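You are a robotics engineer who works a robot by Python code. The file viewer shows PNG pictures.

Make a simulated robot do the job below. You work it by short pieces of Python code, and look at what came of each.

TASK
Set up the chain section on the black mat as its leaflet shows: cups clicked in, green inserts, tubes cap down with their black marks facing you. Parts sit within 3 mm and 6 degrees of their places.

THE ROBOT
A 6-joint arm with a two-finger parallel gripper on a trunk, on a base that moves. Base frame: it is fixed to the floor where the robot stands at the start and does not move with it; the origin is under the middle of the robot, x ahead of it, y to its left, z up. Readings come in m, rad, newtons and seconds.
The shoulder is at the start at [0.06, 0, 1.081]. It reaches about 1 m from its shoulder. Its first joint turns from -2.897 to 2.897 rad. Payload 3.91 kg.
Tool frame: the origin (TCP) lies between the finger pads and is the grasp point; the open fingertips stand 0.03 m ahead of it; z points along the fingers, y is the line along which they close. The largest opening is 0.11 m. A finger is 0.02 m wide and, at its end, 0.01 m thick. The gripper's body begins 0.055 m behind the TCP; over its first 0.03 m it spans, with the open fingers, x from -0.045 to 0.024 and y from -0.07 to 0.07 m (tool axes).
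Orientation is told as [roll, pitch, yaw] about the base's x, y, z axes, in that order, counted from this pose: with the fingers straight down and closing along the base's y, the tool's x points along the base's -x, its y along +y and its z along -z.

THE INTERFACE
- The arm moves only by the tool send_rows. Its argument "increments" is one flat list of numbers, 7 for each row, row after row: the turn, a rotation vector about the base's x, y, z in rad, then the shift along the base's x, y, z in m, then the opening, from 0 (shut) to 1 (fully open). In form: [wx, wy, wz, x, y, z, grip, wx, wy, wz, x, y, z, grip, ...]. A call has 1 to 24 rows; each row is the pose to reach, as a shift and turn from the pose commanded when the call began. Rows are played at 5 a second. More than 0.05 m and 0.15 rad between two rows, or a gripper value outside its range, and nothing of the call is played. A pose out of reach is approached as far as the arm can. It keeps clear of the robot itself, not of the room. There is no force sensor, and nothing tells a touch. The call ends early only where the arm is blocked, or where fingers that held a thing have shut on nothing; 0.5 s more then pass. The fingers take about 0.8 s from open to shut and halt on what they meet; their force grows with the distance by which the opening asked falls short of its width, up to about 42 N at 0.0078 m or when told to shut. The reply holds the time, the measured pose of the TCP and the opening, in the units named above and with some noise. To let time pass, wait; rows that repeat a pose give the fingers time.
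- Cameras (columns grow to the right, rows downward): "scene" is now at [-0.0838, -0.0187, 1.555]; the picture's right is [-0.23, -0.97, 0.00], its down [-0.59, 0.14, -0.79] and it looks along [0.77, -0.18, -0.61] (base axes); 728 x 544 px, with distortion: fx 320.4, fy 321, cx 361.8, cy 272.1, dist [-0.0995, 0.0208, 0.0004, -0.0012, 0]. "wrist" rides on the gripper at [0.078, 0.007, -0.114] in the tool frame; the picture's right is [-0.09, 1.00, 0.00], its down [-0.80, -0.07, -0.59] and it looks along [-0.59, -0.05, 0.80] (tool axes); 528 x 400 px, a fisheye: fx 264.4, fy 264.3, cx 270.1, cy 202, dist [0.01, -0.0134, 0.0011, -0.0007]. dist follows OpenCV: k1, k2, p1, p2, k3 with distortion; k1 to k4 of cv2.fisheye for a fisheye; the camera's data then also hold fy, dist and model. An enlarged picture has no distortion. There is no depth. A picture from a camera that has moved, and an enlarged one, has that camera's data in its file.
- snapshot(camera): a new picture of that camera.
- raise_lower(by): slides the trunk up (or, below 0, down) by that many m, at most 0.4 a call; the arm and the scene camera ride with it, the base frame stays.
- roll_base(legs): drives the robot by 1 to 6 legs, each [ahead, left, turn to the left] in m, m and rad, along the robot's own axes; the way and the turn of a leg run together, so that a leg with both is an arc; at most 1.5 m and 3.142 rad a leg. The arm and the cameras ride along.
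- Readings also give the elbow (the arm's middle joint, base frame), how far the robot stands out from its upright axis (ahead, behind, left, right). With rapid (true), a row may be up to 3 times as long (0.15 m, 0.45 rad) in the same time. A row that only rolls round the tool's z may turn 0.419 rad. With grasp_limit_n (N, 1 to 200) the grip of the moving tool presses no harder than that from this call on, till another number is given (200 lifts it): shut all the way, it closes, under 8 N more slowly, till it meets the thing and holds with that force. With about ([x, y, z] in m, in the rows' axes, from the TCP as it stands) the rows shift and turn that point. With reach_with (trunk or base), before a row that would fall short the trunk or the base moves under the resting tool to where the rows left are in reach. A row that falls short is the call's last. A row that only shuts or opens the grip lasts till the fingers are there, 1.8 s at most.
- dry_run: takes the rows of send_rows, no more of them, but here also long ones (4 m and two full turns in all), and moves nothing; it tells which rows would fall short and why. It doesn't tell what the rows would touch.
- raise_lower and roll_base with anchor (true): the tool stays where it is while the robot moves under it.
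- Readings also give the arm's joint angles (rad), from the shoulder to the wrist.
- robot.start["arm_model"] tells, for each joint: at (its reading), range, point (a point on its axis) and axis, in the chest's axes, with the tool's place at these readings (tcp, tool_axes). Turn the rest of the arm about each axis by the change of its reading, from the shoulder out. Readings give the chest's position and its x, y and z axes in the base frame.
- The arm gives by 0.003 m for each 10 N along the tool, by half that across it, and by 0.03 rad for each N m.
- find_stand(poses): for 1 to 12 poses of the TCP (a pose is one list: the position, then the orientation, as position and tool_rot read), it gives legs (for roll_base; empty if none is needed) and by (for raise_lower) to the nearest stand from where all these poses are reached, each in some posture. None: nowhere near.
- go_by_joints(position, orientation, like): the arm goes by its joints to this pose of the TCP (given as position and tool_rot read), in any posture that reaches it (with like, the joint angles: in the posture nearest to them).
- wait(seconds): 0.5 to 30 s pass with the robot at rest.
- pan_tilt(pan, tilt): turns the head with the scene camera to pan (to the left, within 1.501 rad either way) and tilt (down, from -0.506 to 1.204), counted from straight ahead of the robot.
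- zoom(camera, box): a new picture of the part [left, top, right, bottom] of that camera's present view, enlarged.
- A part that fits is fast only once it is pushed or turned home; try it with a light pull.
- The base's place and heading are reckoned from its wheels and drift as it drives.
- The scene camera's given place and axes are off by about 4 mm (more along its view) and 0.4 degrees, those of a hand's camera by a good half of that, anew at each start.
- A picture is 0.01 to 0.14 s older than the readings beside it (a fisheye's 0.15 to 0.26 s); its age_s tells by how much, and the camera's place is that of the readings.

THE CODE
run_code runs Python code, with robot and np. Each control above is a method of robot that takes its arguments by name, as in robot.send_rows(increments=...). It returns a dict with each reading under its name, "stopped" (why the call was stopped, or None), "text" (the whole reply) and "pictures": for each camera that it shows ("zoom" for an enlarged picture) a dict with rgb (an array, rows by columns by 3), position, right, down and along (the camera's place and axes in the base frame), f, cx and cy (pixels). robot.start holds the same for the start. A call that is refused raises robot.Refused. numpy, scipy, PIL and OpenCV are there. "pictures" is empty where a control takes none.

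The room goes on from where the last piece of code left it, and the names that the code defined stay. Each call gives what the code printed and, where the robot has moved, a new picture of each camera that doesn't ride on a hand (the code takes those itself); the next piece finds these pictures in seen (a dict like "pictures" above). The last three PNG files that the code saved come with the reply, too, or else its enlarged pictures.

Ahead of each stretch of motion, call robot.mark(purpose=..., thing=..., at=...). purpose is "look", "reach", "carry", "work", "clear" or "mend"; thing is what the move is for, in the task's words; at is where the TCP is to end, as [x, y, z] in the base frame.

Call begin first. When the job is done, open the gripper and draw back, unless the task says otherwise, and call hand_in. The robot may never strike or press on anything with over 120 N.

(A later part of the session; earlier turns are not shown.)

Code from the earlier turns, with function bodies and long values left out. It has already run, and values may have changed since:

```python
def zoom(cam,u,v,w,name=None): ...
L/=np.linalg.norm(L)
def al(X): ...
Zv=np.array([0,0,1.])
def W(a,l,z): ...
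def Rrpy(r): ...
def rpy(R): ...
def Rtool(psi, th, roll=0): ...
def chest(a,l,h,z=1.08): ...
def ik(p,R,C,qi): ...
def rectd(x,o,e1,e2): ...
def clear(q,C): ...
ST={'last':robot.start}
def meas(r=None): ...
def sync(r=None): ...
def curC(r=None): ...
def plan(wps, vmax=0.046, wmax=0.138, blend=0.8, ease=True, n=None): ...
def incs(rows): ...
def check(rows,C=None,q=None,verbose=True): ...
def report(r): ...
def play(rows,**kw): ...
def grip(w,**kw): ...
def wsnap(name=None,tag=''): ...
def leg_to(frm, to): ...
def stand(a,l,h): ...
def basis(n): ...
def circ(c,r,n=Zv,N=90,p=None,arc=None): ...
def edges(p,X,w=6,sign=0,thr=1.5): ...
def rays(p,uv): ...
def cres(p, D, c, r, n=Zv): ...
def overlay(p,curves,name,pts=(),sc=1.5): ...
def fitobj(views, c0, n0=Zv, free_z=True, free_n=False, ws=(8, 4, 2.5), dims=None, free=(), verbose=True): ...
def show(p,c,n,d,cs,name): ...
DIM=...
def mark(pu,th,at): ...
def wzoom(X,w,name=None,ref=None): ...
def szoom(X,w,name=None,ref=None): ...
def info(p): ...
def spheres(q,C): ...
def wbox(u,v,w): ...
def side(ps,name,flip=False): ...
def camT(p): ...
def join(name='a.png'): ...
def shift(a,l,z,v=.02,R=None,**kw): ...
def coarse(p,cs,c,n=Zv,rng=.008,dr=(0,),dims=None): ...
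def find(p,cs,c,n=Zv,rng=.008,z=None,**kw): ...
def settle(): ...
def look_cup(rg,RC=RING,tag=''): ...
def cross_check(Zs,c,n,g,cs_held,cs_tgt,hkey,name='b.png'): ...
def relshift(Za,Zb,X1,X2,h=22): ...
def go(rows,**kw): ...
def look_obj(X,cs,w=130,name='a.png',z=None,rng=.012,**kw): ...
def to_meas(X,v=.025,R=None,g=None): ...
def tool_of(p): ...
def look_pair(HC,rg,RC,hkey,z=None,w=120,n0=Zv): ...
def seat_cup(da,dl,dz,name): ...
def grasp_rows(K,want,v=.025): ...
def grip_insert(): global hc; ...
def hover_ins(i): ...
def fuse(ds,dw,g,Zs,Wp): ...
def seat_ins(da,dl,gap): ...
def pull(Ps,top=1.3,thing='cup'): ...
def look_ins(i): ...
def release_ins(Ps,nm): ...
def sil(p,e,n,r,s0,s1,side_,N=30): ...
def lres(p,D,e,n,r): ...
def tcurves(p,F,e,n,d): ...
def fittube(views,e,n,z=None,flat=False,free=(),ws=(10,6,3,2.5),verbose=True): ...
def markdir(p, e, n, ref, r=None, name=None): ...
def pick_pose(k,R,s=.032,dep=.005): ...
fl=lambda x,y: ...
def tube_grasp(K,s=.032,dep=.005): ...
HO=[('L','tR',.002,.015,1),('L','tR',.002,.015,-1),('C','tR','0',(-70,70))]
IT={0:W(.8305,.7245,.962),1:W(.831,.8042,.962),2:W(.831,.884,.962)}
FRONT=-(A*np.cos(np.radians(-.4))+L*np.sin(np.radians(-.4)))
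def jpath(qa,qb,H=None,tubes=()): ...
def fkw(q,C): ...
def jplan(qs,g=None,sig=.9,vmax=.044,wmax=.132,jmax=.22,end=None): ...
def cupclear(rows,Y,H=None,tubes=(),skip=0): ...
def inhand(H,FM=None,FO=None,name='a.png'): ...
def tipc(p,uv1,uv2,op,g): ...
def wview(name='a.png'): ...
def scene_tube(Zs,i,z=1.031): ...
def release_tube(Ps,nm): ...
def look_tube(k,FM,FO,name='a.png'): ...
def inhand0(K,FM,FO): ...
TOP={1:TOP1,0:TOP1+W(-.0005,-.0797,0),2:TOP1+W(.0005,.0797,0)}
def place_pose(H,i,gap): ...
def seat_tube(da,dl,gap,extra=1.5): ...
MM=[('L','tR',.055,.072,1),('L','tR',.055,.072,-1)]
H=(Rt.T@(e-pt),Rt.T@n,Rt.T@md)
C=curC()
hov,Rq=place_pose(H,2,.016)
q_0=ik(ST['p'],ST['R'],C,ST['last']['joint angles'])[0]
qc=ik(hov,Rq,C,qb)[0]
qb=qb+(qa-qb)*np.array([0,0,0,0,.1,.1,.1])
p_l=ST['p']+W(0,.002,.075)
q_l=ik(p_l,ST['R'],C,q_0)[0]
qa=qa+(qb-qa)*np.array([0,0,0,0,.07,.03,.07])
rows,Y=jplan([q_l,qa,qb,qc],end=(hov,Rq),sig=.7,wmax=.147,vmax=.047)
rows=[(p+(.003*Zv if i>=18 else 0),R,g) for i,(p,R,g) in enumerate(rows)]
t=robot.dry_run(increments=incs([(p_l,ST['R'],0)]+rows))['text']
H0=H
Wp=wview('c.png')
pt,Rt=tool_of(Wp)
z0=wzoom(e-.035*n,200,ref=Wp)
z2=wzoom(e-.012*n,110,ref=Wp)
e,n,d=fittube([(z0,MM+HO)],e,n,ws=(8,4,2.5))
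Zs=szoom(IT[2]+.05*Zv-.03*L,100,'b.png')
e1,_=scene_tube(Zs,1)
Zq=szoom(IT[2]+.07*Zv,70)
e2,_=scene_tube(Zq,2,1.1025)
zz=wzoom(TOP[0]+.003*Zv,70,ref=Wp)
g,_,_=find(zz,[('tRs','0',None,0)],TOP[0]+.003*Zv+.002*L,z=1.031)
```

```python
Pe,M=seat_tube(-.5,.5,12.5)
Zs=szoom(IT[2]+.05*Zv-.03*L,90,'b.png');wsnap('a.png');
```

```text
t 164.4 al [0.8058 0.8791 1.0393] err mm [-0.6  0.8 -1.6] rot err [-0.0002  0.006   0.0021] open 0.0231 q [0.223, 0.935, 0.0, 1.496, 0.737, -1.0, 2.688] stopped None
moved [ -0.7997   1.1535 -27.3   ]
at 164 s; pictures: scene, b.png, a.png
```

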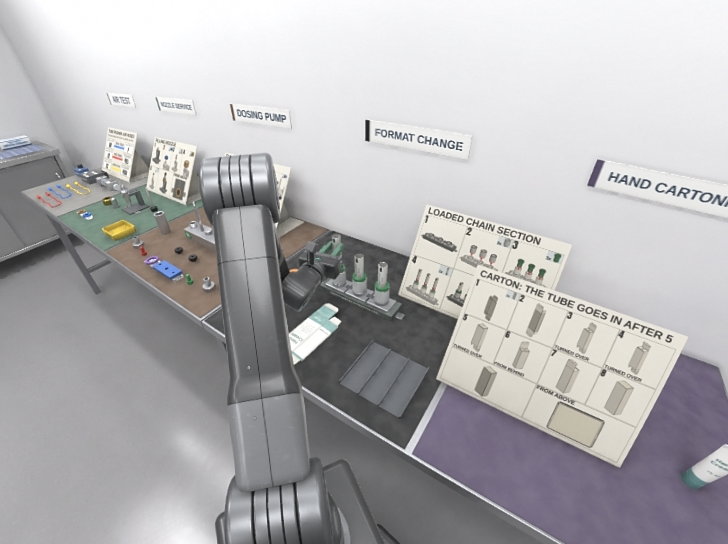

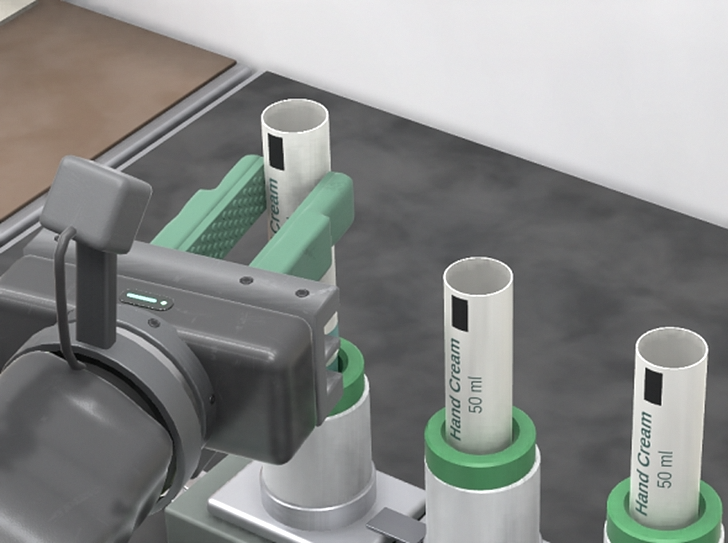

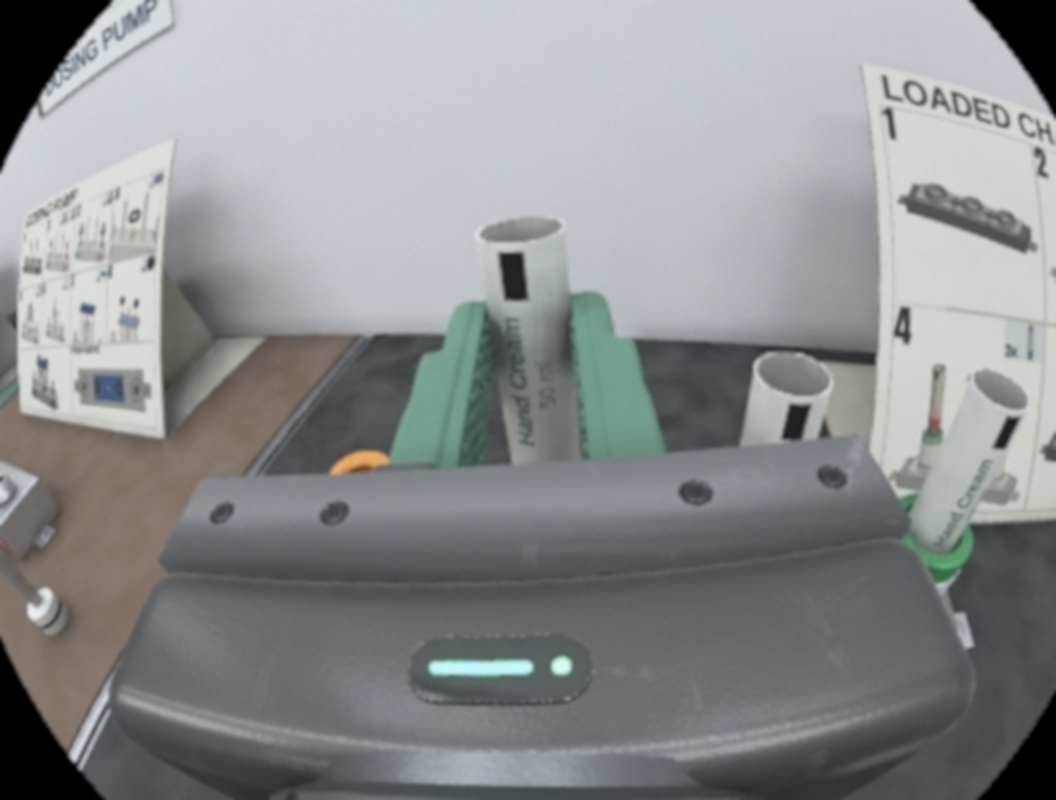

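```python
play(plan([(Pe-.049*Zv,None,None,.009),(Pe-.0565*Zv,None,None,.004)],blend=.3));print('moved',al(meas()[0]-M)*1000)
Zs=szoom(IT[1]+.03*Zv,100,'b.png')
for i in(0,1,2): scene_tube(Zs,i)
```

```text
t 166.0 al [0.8058 0.8785 0.9988] err mm [-0.6  0.3  0.4] rot err [-0.0003  0.004   0.0041] open 0.0231 q [0.222, 1.026, 0.0, 1.485, 0.705, -1.063, 2.749] stopped None
moved [ -0.8606   0.5911 -67.8   ]
fit al [0.8282 0.7225 1.031 ] n [0. 0. 1.] {} med res 0.13 [50]
mark from -16.9 to 15.6, centre -0.6 deg
fit al [0.8285 0.8028 1.031 ] n [0. 0. 1.] {} med res 0.11 [50]
mark from -17.1 to 15.6, centre -0.8 deg
fit al [0.829  0.8817 1.031 ] n [0. 0. 1.] {} med res 0.13 [50]
mark from -17.5 to 14.6, centre -1.4 deg
at 166 s; pictures: scene, b.png
```

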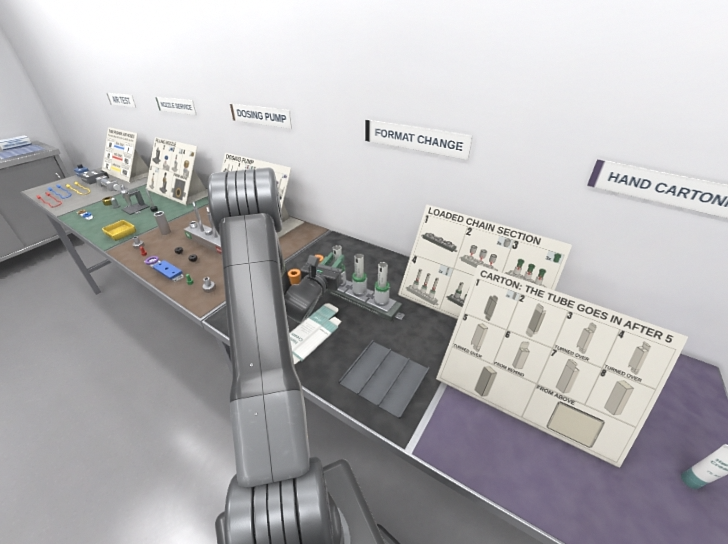

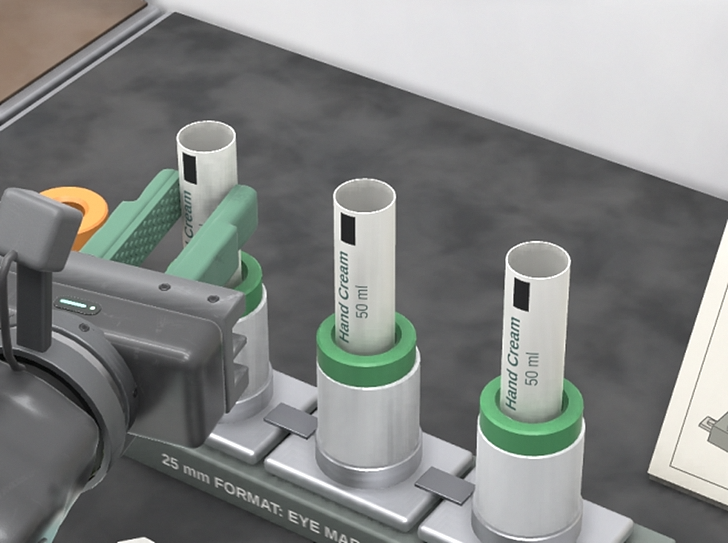

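```python
Ps=Pe-.0558*Zv;end=Ps-.14*ST['R'][:,2]+.09*Zv
mark('clear','tube in the left insert',end)
play([(Ps,ST['R'],0),(Ps,ST['R'],.045/.11)])
rows=plan([(Ps-.05*ST['R'][:,2]+.015*Zv,None,None,.03),(end,None,1.0)],blend=.5);go(rows);settle()
Zs=szoom(IT[1],105,'b.png')
for i in(0,1,2): scene_tube(Zs,i)
Wp=wsnap();Zw=wzoom(IT[1]+.005*Zv,190,'a.png',ref=Wp)
for i in(0,1,2):
    zz=wzoom(TOP[i],60,ref=Wp);g,_,_=find(zz,[('tR','0',None,0)],TOP[i]+.007*Zv+.002*L,z=1.035);markdir(zz,g,Zv,FRONT,r=.0124)
zoom('scene',500,380,456,'c.png');
```

```text
t 166.9 al [0.806  0.8786 0.9986] err mm [-0.4  0.3 -0.5] rot err [-0.001   0.0049  0.0011] open 0.0452 q [0.222, 1.026, 0.0, 1.485, 0.705, -1.063, 2.749] stopped None
6 rows {'lf1': (0.302, 'grip'), 'lf2': (0.203, 'grip'), 'wall': (0.375, 'grip'), 'cream': (0.668, 'upper'), 'table': (0.085, 'wrist')} q end [ 0.03  0.7   0.    1.82  0.9  -1.16  2.67] max dq [0.05 0.09 0.   0.08 0.06 0.03 0.04]
t 168.7 al [0.6676 0.8505 1.0876] err mm [-1.5 -0.6 -1.4] rot err [0.0001 0.004  0.0009] open 0.11 q [0.03, 0.702, 0.0, 1.827, 0.897, -1.155, 2.674] stopped None
t 169.2 al [0.6674 0.851  1.0878] err mm [-1.6 -0.1 -1.2] rot err [-0.0002  0.002   0.0011] open 0.11 q [0.03, 0.702, 0.0, 1.826, 0.899, -1.155, 2.674] stopped None
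fit al [0.8282 0.7226 1.031 ] n [0. 0. 1.] {} med res 0.13 [50]
mark from -16.7 to 15.7, centre -0.5 deg
fit al [0.8284 0.8028 1.031 ] n [0. 0. 1.] {} med res 0.12 [50]
mark from -16.4 to 15.8, centre -0.3 deg
fit al [0.8283 0.8815 1.031 ] n [0. 0. 1.] {} med res 0.13 [50]
mark from -17.7 to 15.1, centre -1.3 deg
fit al [0.8309 0.7247 1.035 ] n [0. 0. 1.] {} med res 0.45 [90]
mark from -13.5 to 19.3, centre 2.9 deg
fit al [0.8302 0.8049 1.035 ] n [0. 0. 1.] {} med res 0.5 [90]
mark from -16.9 to 15.3, centre -0.8 deg
fit al [0.8298 0.8841 1.035 ] n [0. 0. 1.] {} med res 0.62 [90]
mark from -18.1 to 14.4, centre -1.8 deg
at 169 s; pictures: scene, b.png, a.png, c.png
```

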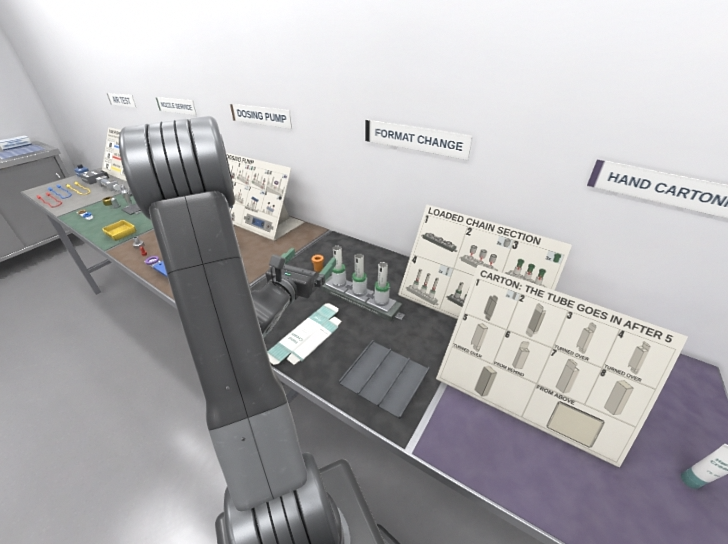

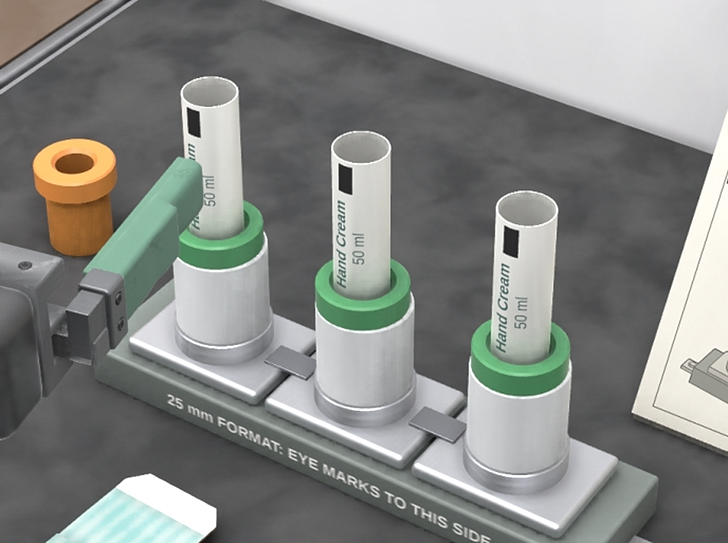

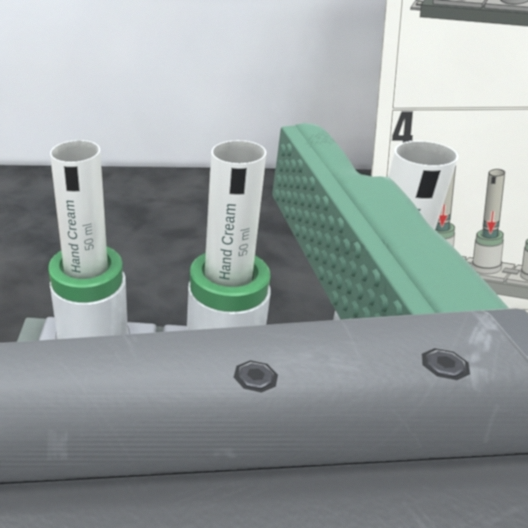

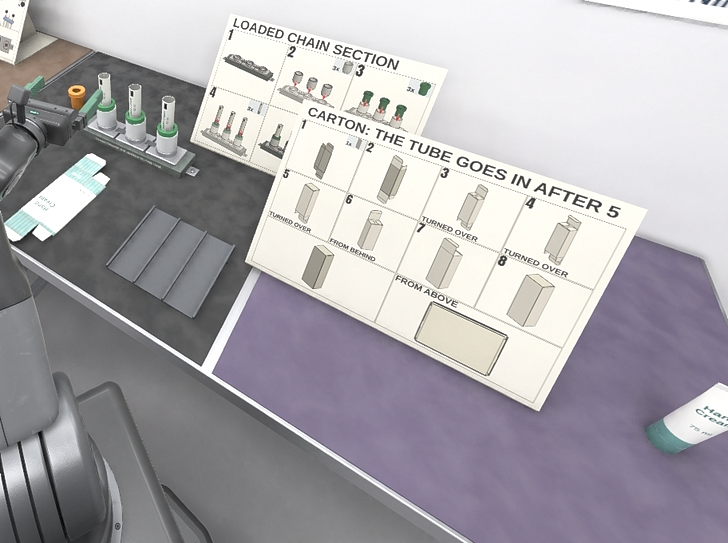

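Request:
hand_in()

```text
Handed in.
```

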